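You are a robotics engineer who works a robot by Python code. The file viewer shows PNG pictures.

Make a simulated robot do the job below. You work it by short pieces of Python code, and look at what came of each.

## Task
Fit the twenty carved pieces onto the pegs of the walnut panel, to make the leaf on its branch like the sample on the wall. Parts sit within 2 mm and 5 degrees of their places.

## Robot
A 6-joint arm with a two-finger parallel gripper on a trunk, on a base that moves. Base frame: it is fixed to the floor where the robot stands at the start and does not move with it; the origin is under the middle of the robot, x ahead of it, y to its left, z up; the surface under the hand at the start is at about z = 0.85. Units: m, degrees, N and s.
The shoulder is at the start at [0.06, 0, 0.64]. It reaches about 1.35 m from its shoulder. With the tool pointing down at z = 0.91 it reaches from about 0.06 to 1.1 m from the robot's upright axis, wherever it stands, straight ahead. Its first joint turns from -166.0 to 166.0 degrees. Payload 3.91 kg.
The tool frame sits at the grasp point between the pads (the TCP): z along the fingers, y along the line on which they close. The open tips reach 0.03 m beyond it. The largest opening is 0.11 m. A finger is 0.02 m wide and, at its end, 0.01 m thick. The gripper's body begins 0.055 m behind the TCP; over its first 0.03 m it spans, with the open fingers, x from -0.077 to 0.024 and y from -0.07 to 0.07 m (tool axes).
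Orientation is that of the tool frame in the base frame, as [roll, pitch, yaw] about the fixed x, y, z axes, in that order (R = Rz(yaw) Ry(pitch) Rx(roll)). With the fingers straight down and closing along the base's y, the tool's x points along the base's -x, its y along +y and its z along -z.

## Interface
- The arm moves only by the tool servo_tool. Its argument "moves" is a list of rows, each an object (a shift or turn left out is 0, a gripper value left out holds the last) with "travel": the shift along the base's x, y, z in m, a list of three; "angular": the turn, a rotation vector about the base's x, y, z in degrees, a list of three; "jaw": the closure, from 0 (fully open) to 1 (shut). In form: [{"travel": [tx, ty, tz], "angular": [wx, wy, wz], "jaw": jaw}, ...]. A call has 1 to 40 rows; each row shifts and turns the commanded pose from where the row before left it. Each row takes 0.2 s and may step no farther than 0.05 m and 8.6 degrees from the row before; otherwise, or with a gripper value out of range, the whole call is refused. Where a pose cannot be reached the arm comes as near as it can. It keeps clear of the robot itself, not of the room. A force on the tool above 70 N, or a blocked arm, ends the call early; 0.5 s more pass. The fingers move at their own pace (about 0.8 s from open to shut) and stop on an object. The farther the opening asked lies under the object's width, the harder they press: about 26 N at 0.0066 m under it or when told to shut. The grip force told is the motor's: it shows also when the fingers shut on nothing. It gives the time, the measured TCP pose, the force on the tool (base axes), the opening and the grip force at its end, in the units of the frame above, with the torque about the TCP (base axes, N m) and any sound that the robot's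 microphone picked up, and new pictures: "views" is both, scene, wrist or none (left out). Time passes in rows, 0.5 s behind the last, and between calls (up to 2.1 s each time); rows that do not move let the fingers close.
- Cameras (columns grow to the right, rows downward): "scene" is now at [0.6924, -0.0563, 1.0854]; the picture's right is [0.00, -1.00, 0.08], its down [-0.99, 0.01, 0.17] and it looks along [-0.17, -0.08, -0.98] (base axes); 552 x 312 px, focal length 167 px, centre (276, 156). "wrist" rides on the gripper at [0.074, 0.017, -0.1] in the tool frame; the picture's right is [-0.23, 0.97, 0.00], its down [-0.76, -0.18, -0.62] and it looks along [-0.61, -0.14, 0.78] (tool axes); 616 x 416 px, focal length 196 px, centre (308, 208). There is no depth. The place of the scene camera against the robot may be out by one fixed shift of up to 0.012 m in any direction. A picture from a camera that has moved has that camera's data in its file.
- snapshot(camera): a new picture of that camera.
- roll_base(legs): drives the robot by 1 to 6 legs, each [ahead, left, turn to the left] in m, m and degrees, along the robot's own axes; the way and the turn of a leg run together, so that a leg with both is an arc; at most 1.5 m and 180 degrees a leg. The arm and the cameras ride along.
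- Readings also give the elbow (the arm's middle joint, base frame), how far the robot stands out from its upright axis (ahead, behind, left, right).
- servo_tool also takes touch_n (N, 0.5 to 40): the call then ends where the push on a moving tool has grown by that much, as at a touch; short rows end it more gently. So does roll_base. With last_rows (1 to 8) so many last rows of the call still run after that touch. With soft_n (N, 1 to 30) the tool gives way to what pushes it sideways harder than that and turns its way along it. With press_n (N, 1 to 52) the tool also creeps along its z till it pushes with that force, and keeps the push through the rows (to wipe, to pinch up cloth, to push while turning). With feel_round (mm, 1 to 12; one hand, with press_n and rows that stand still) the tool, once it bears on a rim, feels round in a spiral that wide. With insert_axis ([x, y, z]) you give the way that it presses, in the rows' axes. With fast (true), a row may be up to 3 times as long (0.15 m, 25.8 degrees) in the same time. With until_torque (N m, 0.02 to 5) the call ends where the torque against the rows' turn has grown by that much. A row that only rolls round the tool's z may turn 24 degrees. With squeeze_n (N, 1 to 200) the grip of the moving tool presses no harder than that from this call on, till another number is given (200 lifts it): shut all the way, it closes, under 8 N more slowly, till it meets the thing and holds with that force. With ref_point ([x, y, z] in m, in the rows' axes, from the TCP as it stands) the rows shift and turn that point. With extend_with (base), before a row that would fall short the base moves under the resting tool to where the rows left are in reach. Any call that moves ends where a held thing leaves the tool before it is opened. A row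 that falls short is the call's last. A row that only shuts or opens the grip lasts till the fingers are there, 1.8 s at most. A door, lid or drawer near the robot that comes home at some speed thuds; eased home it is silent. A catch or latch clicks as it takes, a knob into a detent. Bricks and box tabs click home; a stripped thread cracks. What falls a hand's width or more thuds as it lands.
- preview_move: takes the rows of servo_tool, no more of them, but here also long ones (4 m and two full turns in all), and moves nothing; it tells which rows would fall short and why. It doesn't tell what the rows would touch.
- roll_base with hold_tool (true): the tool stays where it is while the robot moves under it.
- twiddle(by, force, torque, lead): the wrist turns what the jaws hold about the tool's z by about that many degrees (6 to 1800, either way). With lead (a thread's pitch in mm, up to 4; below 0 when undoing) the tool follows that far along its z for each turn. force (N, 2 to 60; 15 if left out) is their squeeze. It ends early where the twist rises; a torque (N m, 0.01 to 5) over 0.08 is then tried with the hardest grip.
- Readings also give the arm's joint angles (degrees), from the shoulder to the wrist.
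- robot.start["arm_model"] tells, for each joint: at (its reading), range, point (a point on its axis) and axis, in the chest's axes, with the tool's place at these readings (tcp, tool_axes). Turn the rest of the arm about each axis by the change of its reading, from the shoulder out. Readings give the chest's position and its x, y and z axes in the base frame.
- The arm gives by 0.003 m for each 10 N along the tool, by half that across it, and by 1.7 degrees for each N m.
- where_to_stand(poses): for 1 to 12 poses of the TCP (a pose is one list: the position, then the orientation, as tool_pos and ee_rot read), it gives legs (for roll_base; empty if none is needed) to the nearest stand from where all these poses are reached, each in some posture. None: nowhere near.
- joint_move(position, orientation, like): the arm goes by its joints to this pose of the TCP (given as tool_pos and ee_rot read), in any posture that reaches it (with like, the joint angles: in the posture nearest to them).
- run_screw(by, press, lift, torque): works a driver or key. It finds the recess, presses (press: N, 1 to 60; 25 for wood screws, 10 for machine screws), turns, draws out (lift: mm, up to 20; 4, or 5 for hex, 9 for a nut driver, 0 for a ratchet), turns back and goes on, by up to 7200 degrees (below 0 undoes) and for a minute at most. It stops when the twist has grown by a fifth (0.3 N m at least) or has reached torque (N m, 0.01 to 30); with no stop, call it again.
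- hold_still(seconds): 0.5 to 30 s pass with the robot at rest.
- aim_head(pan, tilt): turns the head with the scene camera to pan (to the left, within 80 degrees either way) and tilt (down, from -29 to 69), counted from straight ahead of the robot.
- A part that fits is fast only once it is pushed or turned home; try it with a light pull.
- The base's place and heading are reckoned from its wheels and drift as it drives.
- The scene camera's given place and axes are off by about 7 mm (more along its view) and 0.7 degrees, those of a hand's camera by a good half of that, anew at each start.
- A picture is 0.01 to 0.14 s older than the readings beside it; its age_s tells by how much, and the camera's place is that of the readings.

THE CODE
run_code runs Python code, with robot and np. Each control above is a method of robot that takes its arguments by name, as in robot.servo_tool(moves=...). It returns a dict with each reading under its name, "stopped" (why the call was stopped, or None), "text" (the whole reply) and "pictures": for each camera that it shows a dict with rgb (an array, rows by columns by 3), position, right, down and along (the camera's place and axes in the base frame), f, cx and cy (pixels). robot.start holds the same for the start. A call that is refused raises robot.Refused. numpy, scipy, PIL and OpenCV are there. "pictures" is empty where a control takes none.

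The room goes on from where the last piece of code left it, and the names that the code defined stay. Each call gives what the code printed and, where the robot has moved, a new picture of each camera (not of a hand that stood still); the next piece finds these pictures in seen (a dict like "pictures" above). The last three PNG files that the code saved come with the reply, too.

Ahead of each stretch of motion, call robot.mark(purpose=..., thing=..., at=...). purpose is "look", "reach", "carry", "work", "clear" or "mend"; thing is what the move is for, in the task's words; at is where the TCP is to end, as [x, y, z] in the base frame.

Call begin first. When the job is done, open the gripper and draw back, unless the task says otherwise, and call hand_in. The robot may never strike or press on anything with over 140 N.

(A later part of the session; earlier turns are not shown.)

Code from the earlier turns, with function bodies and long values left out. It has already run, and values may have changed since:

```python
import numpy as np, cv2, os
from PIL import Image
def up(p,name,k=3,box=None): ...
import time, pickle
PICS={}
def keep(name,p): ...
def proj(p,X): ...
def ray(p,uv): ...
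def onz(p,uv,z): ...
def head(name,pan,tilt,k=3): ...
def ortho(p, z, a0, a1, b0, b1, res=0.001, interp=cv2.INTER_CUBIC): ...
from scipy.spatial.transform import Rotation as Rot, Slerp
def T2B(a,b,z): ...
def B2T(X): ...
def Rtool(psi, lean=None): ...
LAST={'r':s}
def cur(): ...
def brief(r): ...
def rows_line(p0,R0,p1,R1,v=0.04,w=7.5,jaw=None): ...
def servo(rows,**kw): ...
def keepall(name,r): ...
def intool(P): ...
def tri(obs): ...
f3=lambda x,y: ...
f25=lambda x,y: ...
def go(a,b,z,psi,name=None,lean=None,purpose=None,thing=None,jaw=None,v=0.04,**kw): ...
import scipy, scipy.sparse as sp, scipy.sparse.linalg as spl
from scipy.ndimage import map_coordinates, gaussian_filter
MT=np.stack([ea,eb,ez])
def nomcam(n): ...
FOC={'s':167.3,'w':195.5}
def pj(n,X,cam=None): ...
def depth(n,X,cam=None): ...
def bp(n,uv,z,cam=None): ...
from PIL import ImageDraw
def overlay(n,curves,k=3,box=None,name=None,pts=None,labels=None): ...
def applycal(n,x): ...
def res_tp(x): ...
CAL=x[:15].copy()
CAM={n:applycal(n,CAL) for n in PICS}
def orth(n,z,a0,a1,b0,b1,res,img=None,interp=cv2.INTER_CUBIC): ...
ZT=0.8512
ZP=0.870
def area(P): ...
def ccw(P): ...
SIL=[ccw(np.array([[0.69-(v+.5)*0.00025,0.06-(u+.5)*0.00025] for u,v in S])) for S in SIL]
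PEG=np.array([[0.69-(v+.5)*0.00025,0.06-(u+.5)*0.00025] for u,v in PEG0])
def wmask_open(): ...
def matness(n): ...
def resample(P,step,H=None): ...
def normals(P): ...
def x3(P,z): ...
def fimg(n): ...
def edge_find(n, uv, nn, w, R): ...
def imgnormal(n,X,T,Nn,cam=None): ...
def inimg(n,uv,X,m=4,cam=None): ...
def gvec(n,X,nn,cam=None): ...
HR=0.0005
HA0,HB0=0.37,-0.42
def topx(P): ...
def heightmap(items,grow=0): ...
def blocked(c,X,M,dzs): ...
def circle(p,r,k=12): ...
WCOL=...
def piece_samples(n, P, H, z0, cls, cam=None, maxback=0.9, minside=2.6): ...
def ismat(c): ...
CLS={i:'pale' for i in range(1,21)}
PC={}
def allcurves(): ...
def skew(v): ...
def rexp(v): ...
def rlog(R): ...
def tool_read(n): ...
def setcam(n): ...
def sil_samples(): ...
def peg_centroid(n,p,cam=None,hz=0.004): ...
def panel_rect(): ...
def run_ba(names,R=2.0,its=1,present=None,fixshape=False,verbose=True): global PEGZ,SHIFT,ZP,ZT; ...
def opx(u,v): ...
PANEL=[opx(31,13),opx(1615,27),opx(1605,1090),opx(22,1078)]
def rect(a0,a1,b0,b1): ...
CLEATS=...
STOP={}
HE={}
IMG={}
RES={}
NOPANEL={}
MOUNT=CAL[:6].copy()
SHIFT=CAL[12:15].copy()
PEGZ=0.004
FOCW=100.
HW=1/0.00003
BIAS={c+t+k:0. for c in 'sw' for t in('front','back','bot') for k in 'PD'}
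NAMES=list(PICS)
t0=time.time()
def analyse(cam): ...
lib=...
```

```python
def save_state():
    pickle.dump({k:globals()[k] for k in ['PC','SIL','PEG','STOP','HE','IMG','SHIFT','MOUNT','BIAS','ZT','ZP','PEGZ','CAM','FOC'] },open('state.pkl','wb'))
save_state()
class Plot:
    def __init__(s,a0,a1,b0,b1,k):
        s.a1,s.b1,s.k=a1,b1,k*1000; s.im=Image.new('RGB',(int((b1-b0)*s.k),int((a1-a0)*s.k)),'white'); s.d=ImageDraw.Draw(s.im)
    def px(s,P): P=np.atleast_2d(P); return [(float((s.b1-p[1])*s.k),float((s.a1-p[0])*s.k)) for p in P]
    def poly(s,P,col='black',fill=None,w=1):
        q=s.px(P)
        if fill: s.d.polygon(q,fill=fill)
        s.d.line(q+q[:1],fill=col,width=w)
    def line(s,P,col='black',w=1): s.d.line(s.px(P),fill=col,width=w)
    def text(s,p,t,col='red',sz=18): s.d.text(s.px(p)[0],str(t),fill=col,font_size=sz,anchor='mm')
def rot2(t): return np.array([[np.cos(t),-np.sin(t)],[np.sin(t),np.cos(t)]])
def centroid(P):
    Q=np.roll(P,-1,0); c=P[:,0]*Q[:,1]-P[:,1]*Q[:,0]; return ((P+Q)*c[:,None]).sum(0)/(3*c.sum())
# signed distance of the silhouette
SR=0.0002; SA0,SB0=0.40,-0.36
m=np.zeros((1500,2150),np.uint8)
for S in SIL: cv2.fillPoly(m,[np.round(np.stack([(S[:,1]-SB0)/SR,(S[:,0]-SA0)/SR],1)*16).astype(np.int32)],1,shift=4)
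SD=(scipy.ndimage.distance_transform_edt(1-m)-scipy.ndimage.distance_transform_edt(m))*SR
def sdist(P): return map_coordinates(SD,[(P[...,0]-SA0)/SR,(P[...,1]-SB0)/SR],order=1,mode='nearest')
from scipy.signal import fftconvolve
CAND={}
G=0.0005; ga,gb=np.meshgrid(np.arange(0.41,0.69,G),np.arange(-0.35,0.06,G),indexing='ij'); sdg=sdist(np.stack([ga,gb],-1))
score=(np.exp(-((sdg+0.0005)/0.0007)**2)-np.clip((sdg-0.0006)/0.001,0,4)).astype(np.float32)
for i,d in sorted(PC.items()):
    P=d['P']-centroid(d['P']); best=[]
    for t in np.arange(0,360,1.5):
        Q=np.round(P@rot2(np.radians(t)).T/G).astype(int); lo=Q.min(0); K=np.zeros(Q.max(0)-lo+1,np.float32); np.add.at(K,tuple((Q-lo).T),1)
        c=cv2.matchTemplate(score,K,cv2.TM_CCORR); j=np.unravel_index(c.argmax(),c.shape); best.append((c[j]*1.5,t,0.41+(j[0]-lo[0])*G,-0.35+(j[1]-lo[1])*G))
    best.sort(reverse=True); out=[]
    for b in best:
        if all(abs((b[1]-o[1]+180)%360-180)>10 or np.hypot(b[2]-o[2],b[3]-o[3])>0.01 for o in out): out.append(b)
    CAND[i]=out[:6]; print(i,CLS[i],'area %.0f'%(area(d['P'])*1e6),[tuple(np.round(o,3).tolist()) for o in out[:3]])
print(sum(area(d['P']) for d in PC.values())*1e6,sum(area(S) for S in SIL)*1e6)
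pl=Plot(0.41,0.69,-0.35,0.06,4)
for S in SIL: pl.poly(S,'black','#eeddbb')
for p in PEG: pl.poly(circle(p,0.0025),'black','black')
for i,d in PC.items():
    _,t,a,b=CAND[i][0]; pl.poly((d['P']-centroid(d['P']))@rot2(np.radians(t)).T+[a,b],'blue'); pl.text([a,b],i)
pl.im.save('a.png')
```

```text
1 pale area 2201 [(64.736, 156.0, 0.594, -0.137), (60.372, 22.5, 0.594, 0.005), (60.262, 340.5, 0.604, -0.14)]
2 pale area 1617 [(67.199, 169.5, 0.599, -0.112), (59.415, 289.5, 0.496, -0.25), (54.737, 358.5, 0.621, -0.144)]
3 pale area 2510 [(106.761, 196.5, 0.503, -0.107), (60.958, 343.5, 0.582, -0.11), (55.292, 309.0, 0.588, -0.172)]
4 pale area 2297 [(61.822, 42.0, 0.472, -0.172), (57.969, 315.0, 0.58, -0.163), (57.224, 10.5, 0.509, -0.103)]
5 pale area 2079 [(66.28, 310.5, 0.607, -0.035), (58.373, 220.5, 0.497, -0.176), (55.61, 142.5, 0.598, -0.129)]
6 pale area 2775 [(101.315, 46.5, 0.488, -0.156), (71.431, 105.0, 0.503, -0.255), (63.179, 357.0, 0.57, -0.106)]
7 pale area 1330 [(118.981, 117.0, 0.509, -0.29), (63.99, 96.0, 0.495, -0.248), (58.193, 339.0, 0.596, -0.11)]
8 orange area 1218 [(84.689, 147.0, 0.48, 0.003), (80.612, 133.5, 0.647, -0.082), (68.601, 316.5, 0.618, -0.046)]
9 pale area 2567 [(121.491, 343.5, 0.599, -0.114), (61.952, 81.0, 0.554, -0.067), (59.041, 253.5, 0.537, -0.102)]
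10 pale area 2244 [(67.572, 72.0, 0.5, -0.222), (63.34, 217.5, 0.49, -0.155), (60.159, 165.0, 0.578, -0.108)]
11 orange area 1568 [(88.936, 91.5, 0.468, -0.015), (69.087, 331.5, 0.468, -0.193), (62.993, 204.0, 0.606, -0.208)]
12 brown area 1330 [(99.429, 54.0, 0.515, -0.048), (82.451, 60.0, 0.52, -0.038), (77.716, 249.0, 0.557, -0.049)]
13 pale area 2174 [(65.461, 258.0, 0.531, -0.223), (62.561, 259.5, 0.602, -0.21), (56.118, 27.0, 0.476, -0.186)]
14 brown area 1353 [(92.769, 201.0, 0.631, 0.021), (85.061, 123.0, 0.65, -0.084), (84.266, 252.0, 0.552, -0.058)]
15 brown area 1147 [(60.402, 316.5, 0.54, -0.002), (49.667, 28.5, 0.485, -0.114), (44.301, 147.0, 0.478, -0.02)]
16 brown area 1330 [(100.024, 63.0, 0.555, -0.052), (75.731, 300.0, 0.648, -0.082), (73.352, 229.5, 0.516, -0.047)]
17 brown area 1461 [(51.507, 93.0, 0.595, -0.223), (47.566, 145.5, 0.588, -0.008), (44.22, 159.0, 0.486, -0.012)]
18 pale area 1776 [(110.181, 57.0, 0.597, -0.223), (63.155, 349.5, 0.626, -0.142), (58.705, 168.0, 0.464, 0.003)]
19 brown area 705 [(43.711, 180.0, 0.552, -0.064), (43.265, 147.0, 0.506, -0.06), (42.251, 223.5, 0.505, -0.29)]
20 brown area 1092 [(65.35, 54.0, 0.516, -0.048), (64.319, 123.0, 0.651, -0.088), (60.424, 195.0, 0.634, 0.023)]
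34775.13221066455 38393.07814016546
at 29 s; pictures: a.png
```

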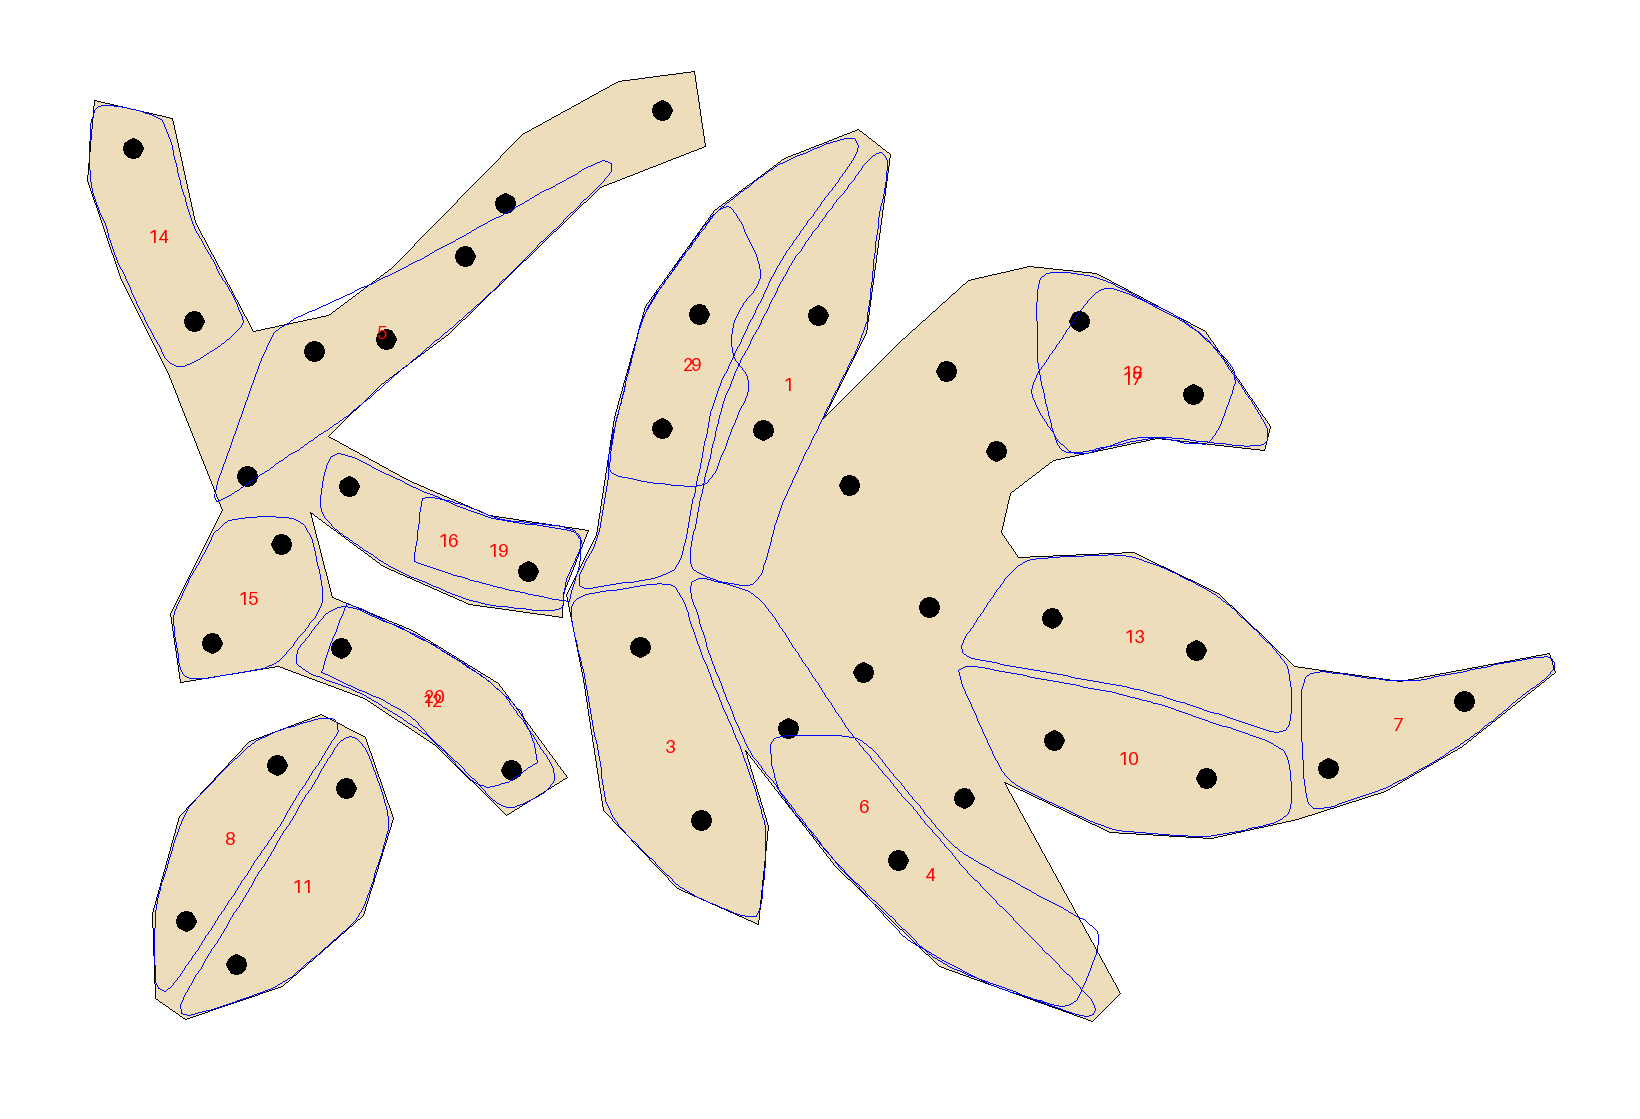

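```python
from scipy.spatial import cKDTree
for i,d in PC.items(): d['c']=centroid(d['P'])
TG={i:np.array([CAND[i][0][2],CAND[i][0][3],np.radians(CAND[i][0][1])]) for i in (1,3,6,7,8,9,10,11,12,13,14,15,16,18)}
def placed(i,T=None):
    T=TG[i] if T is None else T; return (PC[i]['P']-PC[i]['c'])@rot2(T[2]).T+T[:2]
m2=m.copy()
for i in TG:
    mm=np.zeros_like(m); S=placed(i); cv2.fillPoly(mm,[np.round(np.stack([(S[:,1]-SB0)/SR,(S[:,0]-SA0)/SR],1)*16).astype(np.int32)],1,shift=4)
    m2[cv2.dilate(mm,cv2.getStructuringElement(cv2.MORPH_ELLIPSE,(25,25)))>0]=0
SD2=(scipy.ndimage.distance_transform_edt(1-m2)-scipy.ndimage.distance_transform_edt(m2))*SR
sdg=map_coordinates(SD2,[(ga-SA0)/SR,(gb-SB0)/SR],order=1); score=(np.exp(-((sdg+0.0005)/0.001)**2)-np.clip((sdg-0.0008)/0.001,0,4)).astype(np.float32)
for i in (2,4,5,17,19,20):
    P=PC[i]['P']-PC[i]['c']; best=[]
    for t in np.arange(0,360,1.):
        Q=np.round(P@rot2(np.radians(t)).T/G).astype(int); lo=Q.min(0); K=np.zeros(Q.max(0)-lo+1,np.float32); np.add.at(K,tuple((Q-lo).T),1)
        c=cv2.matchTemplate(score,K,cv2.TM_CCORR); j=np.unravel_index(c.argmax(),c.shape); best.append((c[j]*1.5,t,0.41+(j[0]-lo[0])*G,-0.35+(j[1]-lo[1])*G))
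    best.sort(reverse=True); out=[]
    for b in best:
        if all(abs((b[1]-o[1]+180)%360-180)>10 or np.hypot(b[2]-o[2],b[3]-o[3])>0.01 for o in out): out.append(b)
    CAND[i]=out[:6]; print(i,[tuple(np.round(o,3).tolist()) for o in out[:4]]); TG[i]=np.array([out[0][2],out[0][3],np.radians(out[0][1])])
def drawpanel(name='a.png',k=4,extra=None):
    pl=Plot(0.41,0.69,-0.35,0.06,k)
    for S in SIL: pl.poly(S,'black','#eeddbb')
    for p in PEG: pl.poly(circle(p,0.0025),'black','black')
    for i in TG: pl.poly(placed(i),'blue'); pl.text(TG[i][:2],'%d (%d)'%(i,round(np.median(PC[i]['H'])*1000)))
    if extra: extra(pl)
    pl.im.save(name)
drawpanel()
pl=Plot(0.39,0.78,-0.41,0.52,1.8)
for i,d in PC.items(): pl.poly(d['P'],'blue'); pl.text(d['c'],i)
pl.poly(np.array(PANEL))
for C in CLEATS: pl.poly(C)
pl.im.save('b.png')
```

```text
2 [(71.287, 159.0, 0.576, -0.159), (58.583, 147.0, 0.59, -0.17), (54.909, 166.0, 0.566, -0.154), (39.814, 347.0, 0.562, -0.156)]
4 [(91.337, 317.0, 0.58, -0.164), (47.721, 330.0, 0.552, -0.174), (44.227, 157.0, 0.57, -0.179), (43.76, 358.0, 0.544, -0.161)]
5 [(145.25, 220.0, 0.502, -0.174), (82.87, 311.0, 0.606, -0.035), (33.565, 170.0, 0.564, -0.18), (29.765, 346.0, 0.555, -0.174)]
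17 [(84.912, 148.0, 0.587, -0.008), (52.343, 161.0, 0.532, -0.163), (44.307, 189.0, 0.589, -0.182), (43.496, 81.0, 0.586, -0.175)]
19 [(54.305, 325.0, 0.493, -0.179), (52.129, 107.0, 0.6, -0.188), (49.445, 135.0, 0.494, -0.18), (45.74, 57.0, 0.602, -0.176)]
20 [(73.377, 123.0, 0.652, -0.089), (62.025, 126.0, 0.646, -0.076), (59.452, 309.0, 0.618, -0.048), (58.143, 135.0, 0.599, -0.027)]
at 29 s; pictures: a.png, b.png
```

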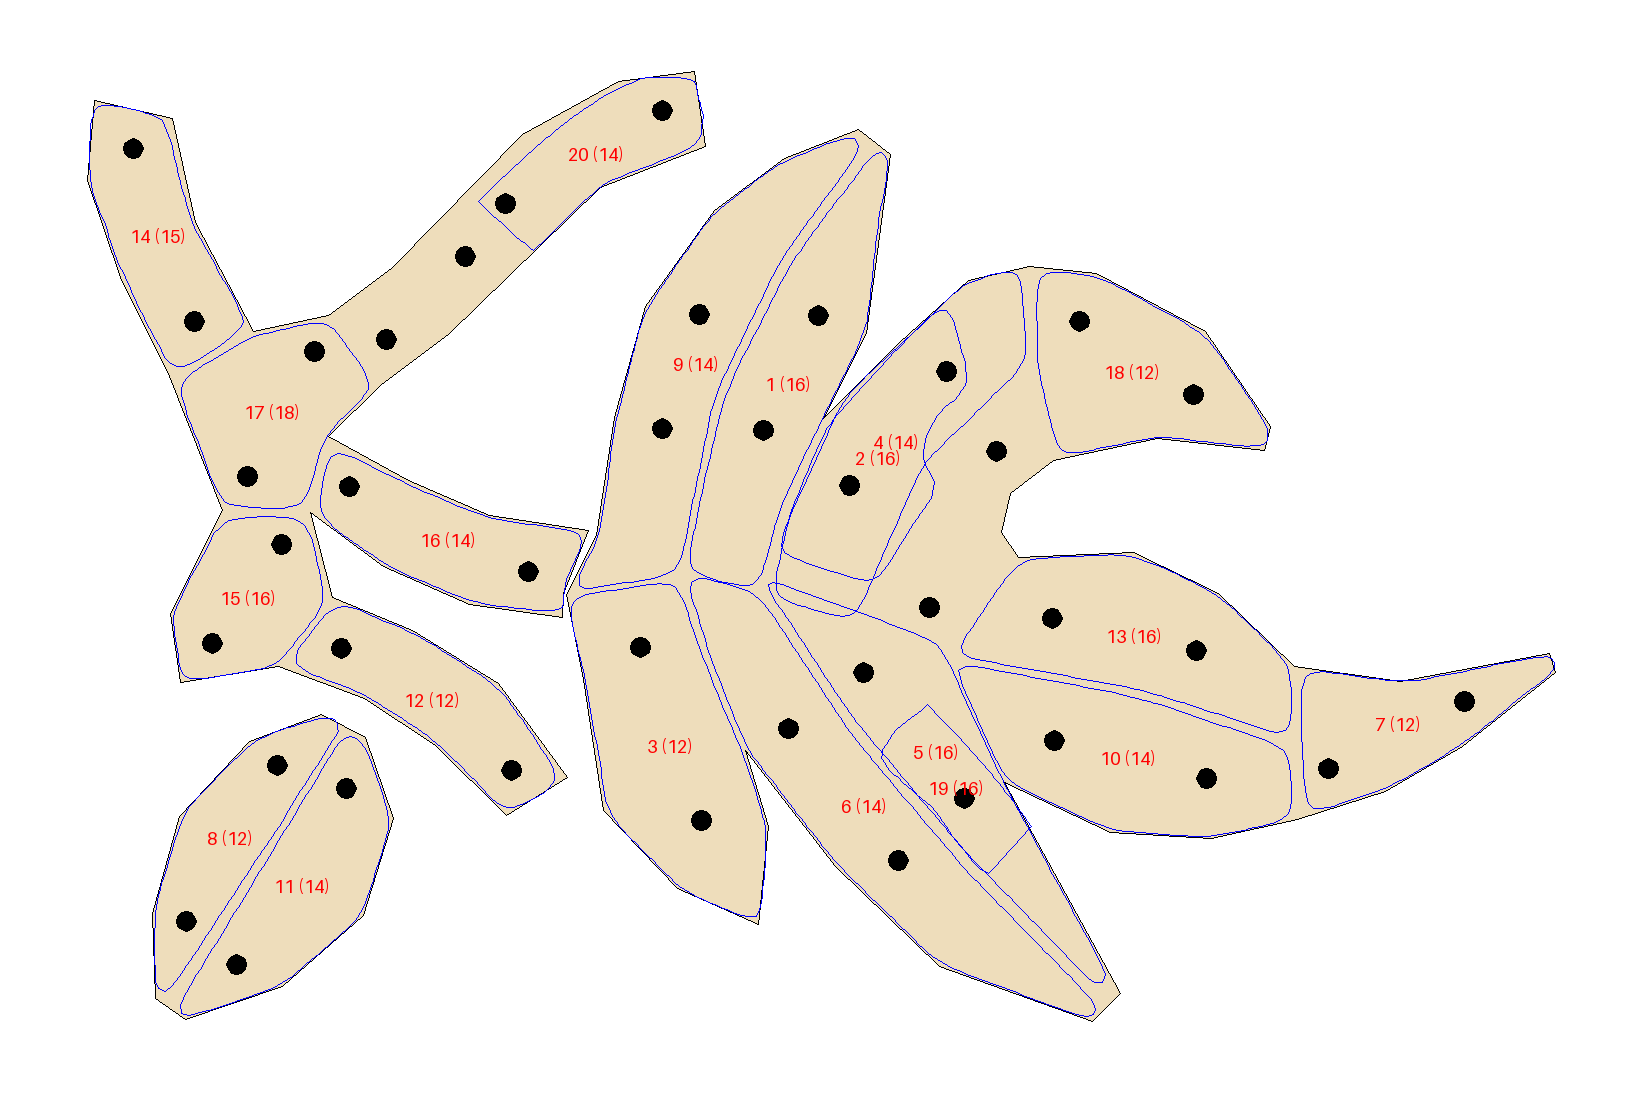

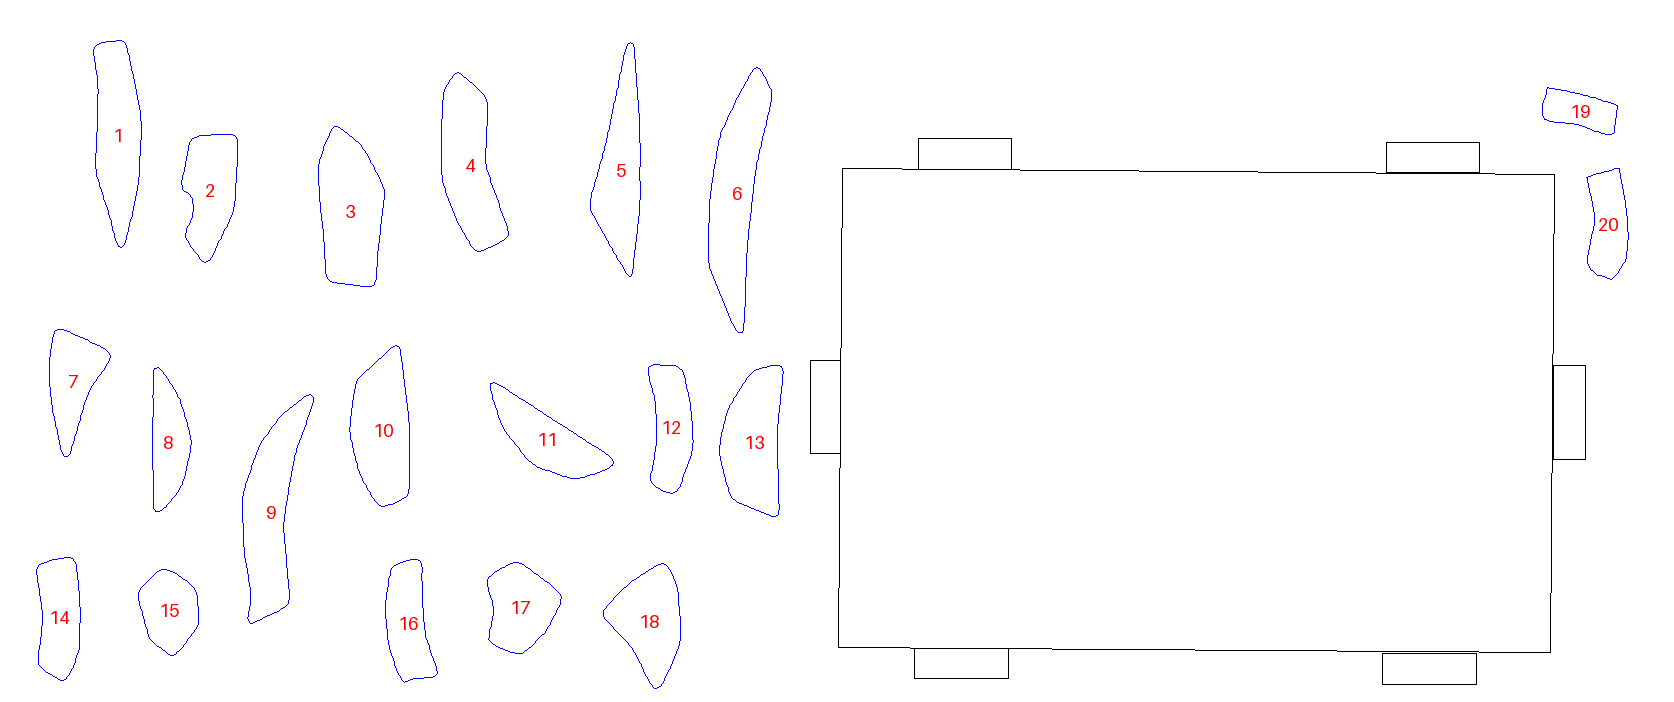

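```python
def segdist(Q,S):
    # signed distance of points Q to polygon S (positive outside), with outward direction
    A=S; B=np.roll(S,-1,0); D=B-A; L2=(D**2).sum(1)
    u=np.clip(((Q[:,None]-A[None])*D[None]).sum(-1)/L2,0,1); C=A[None]+u[...,None]*D[None]; dd=np.linalg.norm(Q[:,None]-C,axis=-1); j=dd.argmin(1); i=np.arange(len(Q))
    nr=np.stack([D[:,1],-D[:,0]],1)/np.sqrt(L2)[:,None]; v=Q-C[i,j]; sg=np.sign((v*nr[j]).sum(1))
    return dd[i,j]*sg,nr[j],C[i,j],u[i,j],j
def jigsaw(its=20,tol=0.0004,free=None,verbose=True,wsil=1.0):
    global DS,GAP
    ids=sorted(TG); ix={i:3*k for k,i in enumerate(ids)}; NP=3*len(ids)+2
    for it in range(its):
        A=[];b=[];info=[]
        PL={i:placed(i) for i in ids}; NR={i:normals(PL[i])[1] for i in ids}
        for i in ids:
            Q=PL[i]; nq=NR[i]; curv=np.abs(np.cross(np.roll(nq,1,0),np.roll(nq,-1,0))); flat=curv<0.25
            S=min(SIL,key=lambda S:segdist(TG[i][None,:2],S)[0][0])
            d,nr,C,u,j=segdist(Q,S); r=d+DS; ok=flat&((nr*nq).sum(1)>0.93)&(np.abs(r)<max(0.0015,3*tol))
            w=ok/np.sqrt(1+(r/tol)**2)*wsil*PW_.get(i,1); M=np.zeros((len(Q),NP)); M[:,ix[i]:ix[i]+2]=nr; M[:,ix[i]+2]=np.cross(Q-TG[i][:2],nr); M[:,-2]=1
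            A.append(M[ok]*w[ok,None]); b.append(r[ok]*w[ok]); info.append((i,0,r[ok],Q[ok]))
            for k in ids:
                if k==i or np.linalg.norm(TG[k][:2]-TG[i][:2])>0.13 or (i,k) in SKIP or (k,i) in SKIP: continue
                d,nr,C,u,j=segdist(Q,PL[k]); r=d-GAP; ok=flat&((nr*nq).sum(1)<-0.96)&(np.abs(r)<max(0.0015,3*tol))&(sdist((Q+C)/2)<-0.002)
                if ok.sum()<2: continue
                w=ok/np.sqrt(1+(r/tol)**2)*PW_.get(i,1)*PW_.get(k,1); M=np.zeros((len(Q),NP)); M[:,ix[i]:ix[i]+2]=nr; M[:,ix[i]+2]=np.cross(Q-TG[i][:2],nr); M[:,ix[k]:ix[k]+2]=-nr; M[:,ix[k]+2]=-np.cross(C-TG[k][:2],nr); M[:,-1]=-1
                A.append(M[ok]*w[ok,None]); b.append(r[ok]*w[ok]); info.append((i,k,r[ok],Q[ok]))
        A=np.vstack(A); b=np.concatenate(b); Hs=A.T@A; dm=np.r_[np.tile([.05,.05,.05*.03**2],len(ids)),.05,.05]
        x=-np.linalg.solve(Hs+np.diag(dm),A.T@b)
        for i in ids: TG[i]=TG[i]+x[ix[i]:ix[i]+3]
        DS+=x[-2]; GAP+=x[-1]
    if verbose:
        print('DS %.2f GAP %.2f'%(DS*1000,GAP*1000))
        for i in ids:
            pg=[j for j in range(40) if segdist(PEG[j:j+1],placed(i))[0][0]<0]
            print(i,(TG[i][:2]*1000).round(2),'%.2f'%np.degrees(TG[i][2]),[(k,len(r),round(float(r.mean()*1000),2),round(float(r.std()*1000),2)) for ii,k,r,_ in info if ii==i and len(r)],'pegs',pg,(-segdist(PEG[pg],placed(i))[0]*1000).round(2))
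    return info
import warnings; warnings.filterwarnings('ignore')
TG[2]=np.array([0.559,-0.178,np.radians(152)]); TG[19]=np.array([0.612,-0.0465,np.radians(55)])
DS=0.0006; GAP=0.003; PW_={19:0.2,20:0.3}; SKIP={(16,9),(16,3)}
jigsaw(8,0.0015,verbose=False); info=jigsaw(20,0.0004); drawpanel()
```

```text
DS 0.77 GAP 1.32
1 [ 594.64 -136.8 ] 155.90 [(0, 44, -0.01, 0.16), (4, 26, -0.01, 0.06), (6, 6, -0.07, 0.1), (9, 74, 0.0, 0.09)] pegs [19, 21] [11.68 11.58]
2 [ 558.12 -178.77] 157.09 [(0, 12, 0.19, 0.27), (4, 45, -0.02, 0.06), (5, 11, -0.06, 0.13), (13, 13, -0.02, 0.05), (18, 10, -0.01, 0.14)] pegs [26, 27] [9.4 9.5]
3 [ 504.69 -107.32] 195.39 [(0, 87, -0.03, 0.19), (6, 28, 0.03, 0.11), (9, 13, -0.01, 0.14)] pegs [38, 39] [14.59 14.76]
4 [ 580.27 -163.48] 314.22 [(0, 41, -0.02, 0.25), (1, 27, -0.0, 0.08), (2, 46, -0.02, 0.06), (5, 10, 0.07, 0.2), (18, 11, 0.03, 0.13)] pegs [22, 23] [12.66 12.51]
5 [ 497.97 -175.52] 220.47 [(0, 38, -0.0, 0.13), (2, 14, 0.02, 0.21), (4, 9, 0.05, 0.18), (6, 83, -0.0, 0.06), (10, 18, 0.03, 0.12)] pegs [34, 36] [9.8  9.81]
6 [ 488.41 -156.28] 46.80 [(0, 73, 0.01, 0.11), (1, 6, 0.09, 0.29), (3, 25, 0.01, 0.07), (5, 84, -0.0, 0.06)] pegs [35, 37] [11.15 11.08]
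7 [ 508.53 -287.92] 116.39 [(0, 80, 0.01, 0.1), (10, 7, 0.12, 0.29), (13, 6, 0.06, 0.19)] pegs [30, 31] [7.1  7.94]
8 [479.04   2.84] 148.86 [(0, 58, -0.07, 0.16), (11, 49, 0.02, 0.11)] pegs [14, 16] [7.2  7.22]
9 [ 599.95 -114.91] 342.59 [(0, 89, 0.03, 0.18), (1, 72, -0.0, 0.09), (3, 12, -0.01, 0.12)] pegs [18, 20] [11.29 11.24]
10 [ 500.81 -222.27] 72.39 [(0, 47, 0.02, 0.14), (5, 16, 0.0, 0.08), (7, 7, 0.02, 0.17), (13, 50, -0.01, 0.06)] pegs [32, 33] [13.98 14.  ]
11 [469.05 -15.25] 91.71 [(0, 61, -0.07, 0.15), (8, 48, 0.02, 0.11)] pegs [15, 17] [8.   7.57]
12 [515.25 -47.49] 54.86 [(0, 87, 0.04, 0.12), (15, 5, -0.02, 0.08)] pegs [12, 13] [8.82 8.16]
13 [ 530.55 -223.39] 257.82 [(0, 48, 0.0, 0.18), (2, 14, -0.02, 0.05), (7, 4, -0.06, 0.03), (10, 50, -0.01, 0.06)] pegs [28, 29] [13.94 13.5 ]
14 [630.02  19.96] 200.20 [(0, 86, -0.06, 0.18), (17, 7, 0.05, 0.09)] pegs [0, 1] [8.86 9.64]
15 [541.34  -2.47] 316.76 [(0, 45, -0.04, 0.15), (12, 8, 0.0, 0.08), (17, 8, 0.15, 0.21)] pegs [9, 11] [7.66 7.82]
16 [555.4  -51.36] 61.84 [(0, 89, -0.0, 0.16), (17, 4, 0.1, 0.08)] pegs [8, 10] [7.14 8.98]
17 [586.96  -8.33] 149.95 [(0, 37, -0.09, 0.23), (14, 9, 0.1, 0.14), (15, 8, 0.15, 0.21), (16, 7, 0.26, 0.28), (19, 7, -0.05, 0.17)] pegs [2, 7] [7.35 7.75]
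18 [ 597.22 -222.09] 57.48 [(0, 75, -0.01, 0.16), (2, 9, -0.0, 0.16), (4, 12, 0.07, 0.21)] pegs [24, 25] [11.41 10.59]
19 [615.92 -44.86] 49.48 [(0, 24, -0.29, 0.51), (17, 6, 0.04, 0.17)] pegs [3, 4] [5.48 5.31]
20 [652.25 -87.21] 118.43 [(0, 61, -0.27, 0.49)] pegs [5, 6] [4.51 7.68]
at 29 s; pictures: a.png
```

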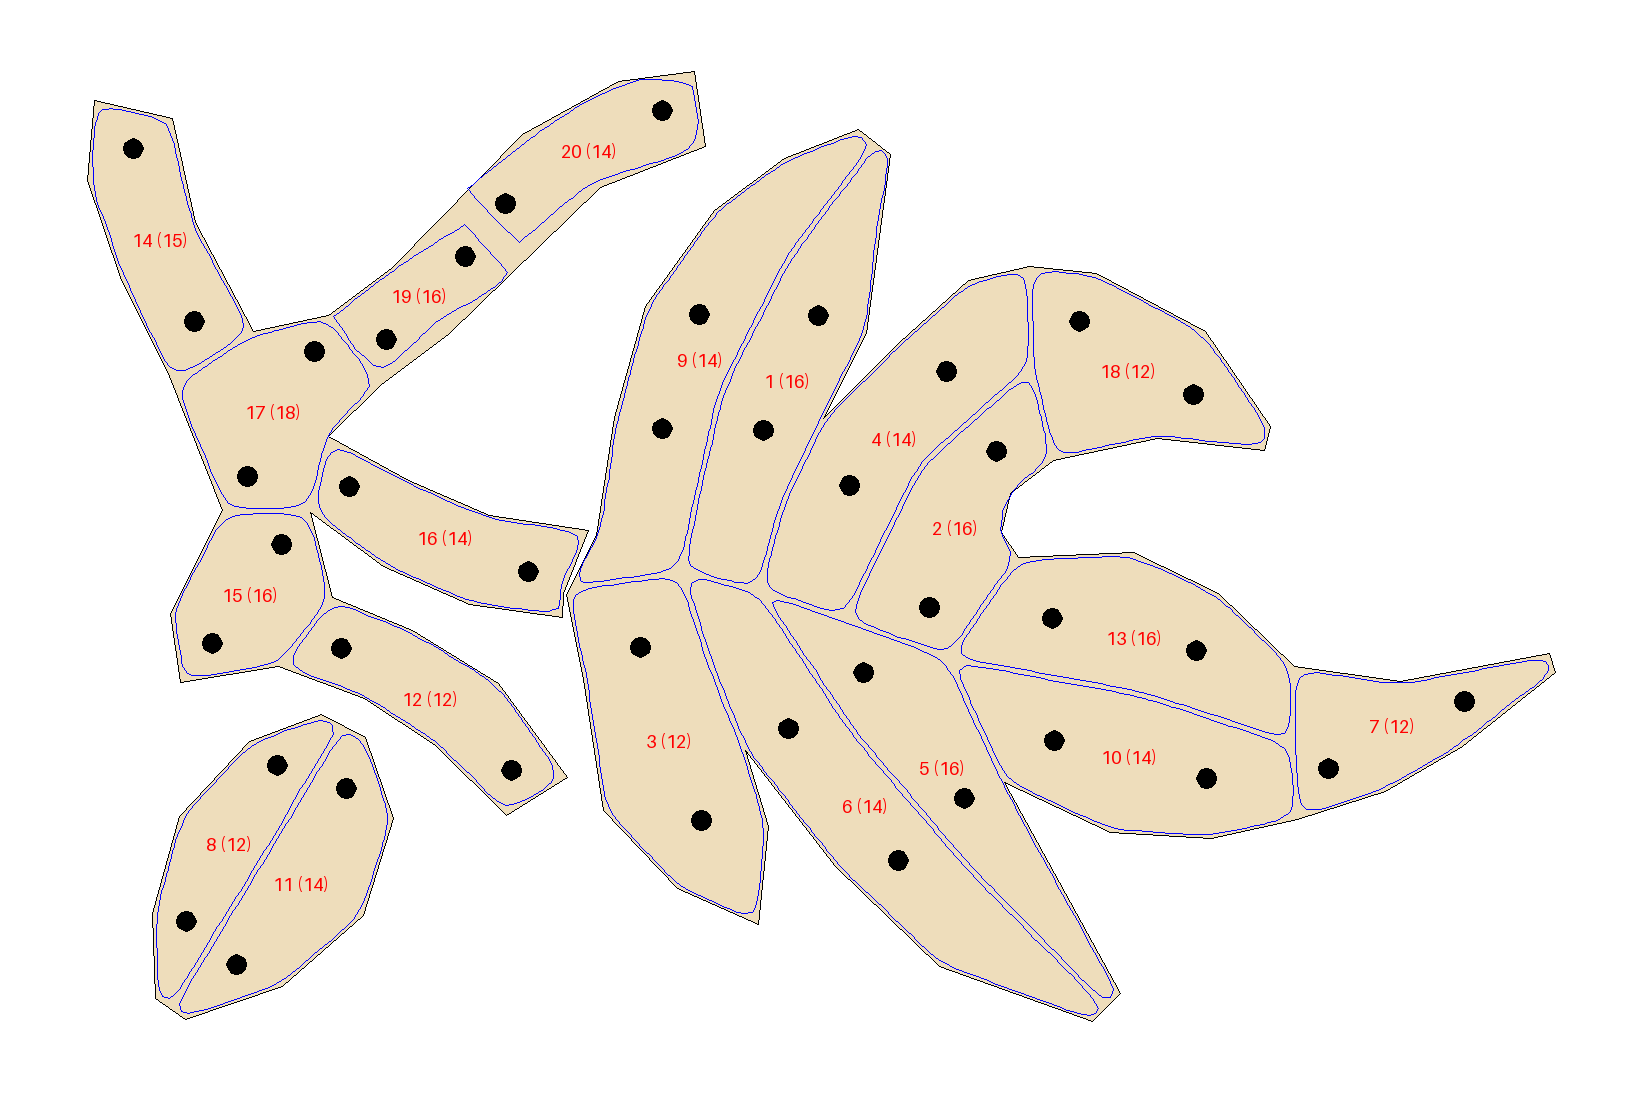

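```python
robot.mark(purpose='look',thing='fingertips and the carved pieces',at=LAST['r']['tool_pos'])
r=robot.aim_head(pan=0,tilt=30); LAST['r']=r; keepall('16',r); brief(r); print(r['head pan, tilt'],intool(PICS['s16'])[0])
up(PICS['s16'],'a.png',3)
up(PICS['w15'],'b.png',8,box=(150,150,290,270)); up(PICS['w15'],'c.png',8,box=(370,125,540,250))
# commanded-pose bookkeeping test
tg={'6':(0.50,0,1.03),'8':(0.56,-0.25,0.99),'9':(0.46,-0.12,0.98),'10':(0.41,0.12,0.99),'11':(0.39,0.28,0.99),'12':(0.44,0.43,0.99),'13':(0.59,0.43,1.0),'14':(0.60,0.30,0.99),'15':(0.56,0.17,0.99)}
prevread={'6':'s5','8':None,'9':'s8','10':'s9','11':'s10','12':'s11','13':'s12','14':'s13','15':'s14'}
last='0'
for k,t in tg.items():
    if prevread[k]:
        d=np.array(t)-tool_read(prevread[k])[0]; print(k,'true step - commanded step',((STOP[k][0]-STOP[last][0]-d)*1000).round(2),' true - target',((STOP[k][0]-t)*1000).round(2))
    last=k
```

```text
t 30.1 abz [0.559  0.1717 0.9877] psi -9.9 rp [180.0, -0.1] F [0.3, 0.3, 0.7] T [-0.02, 0.0, 0.02] w 0.1099 g 0.1 stop None J [8.2, -6.9, 0.0, 105.8, 0.0, 81.0, 26.2] out 0.689
[-0.1, 30.1] [-0.05130741 -0.00056284 -0.02238958]
6 true step - commanded step [-1.12 -0.59 -0.52]  true - target [-1.14  0.25 -0.44]
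9 true step - commanded step [-1.15  1.15 -0.18]  true - target [-1.62  0.78 -0.24]
10 true step - commanded step [ 1.43 -0.11 -0.68]  true - target [ 1.86  0.38 -0.62]
11 true step - commanded step [-0.65 -0.61  1.45]  true - target [ 0.03 -0.64  0.73]
12 true step - commanded step [ 0.37  0.4  -0.06]  true - target [ 0.4   0.07 -0.03]
13 true step - commanded step [-0.34  0.11 -0.7 ]  true - target [ 0.35  0.12 -0.63]
14 true step - commanded step [ 0.15 -1.49  0.83]  true - target [-0.39 -1.26  1.79]
15 true step - commanded step [-0.59  1.96 -1.54]  true - target [-1.09  2.01 -1.95]
at 30 s; pictures: scene, wrist, a.png, b.png, c.png
```

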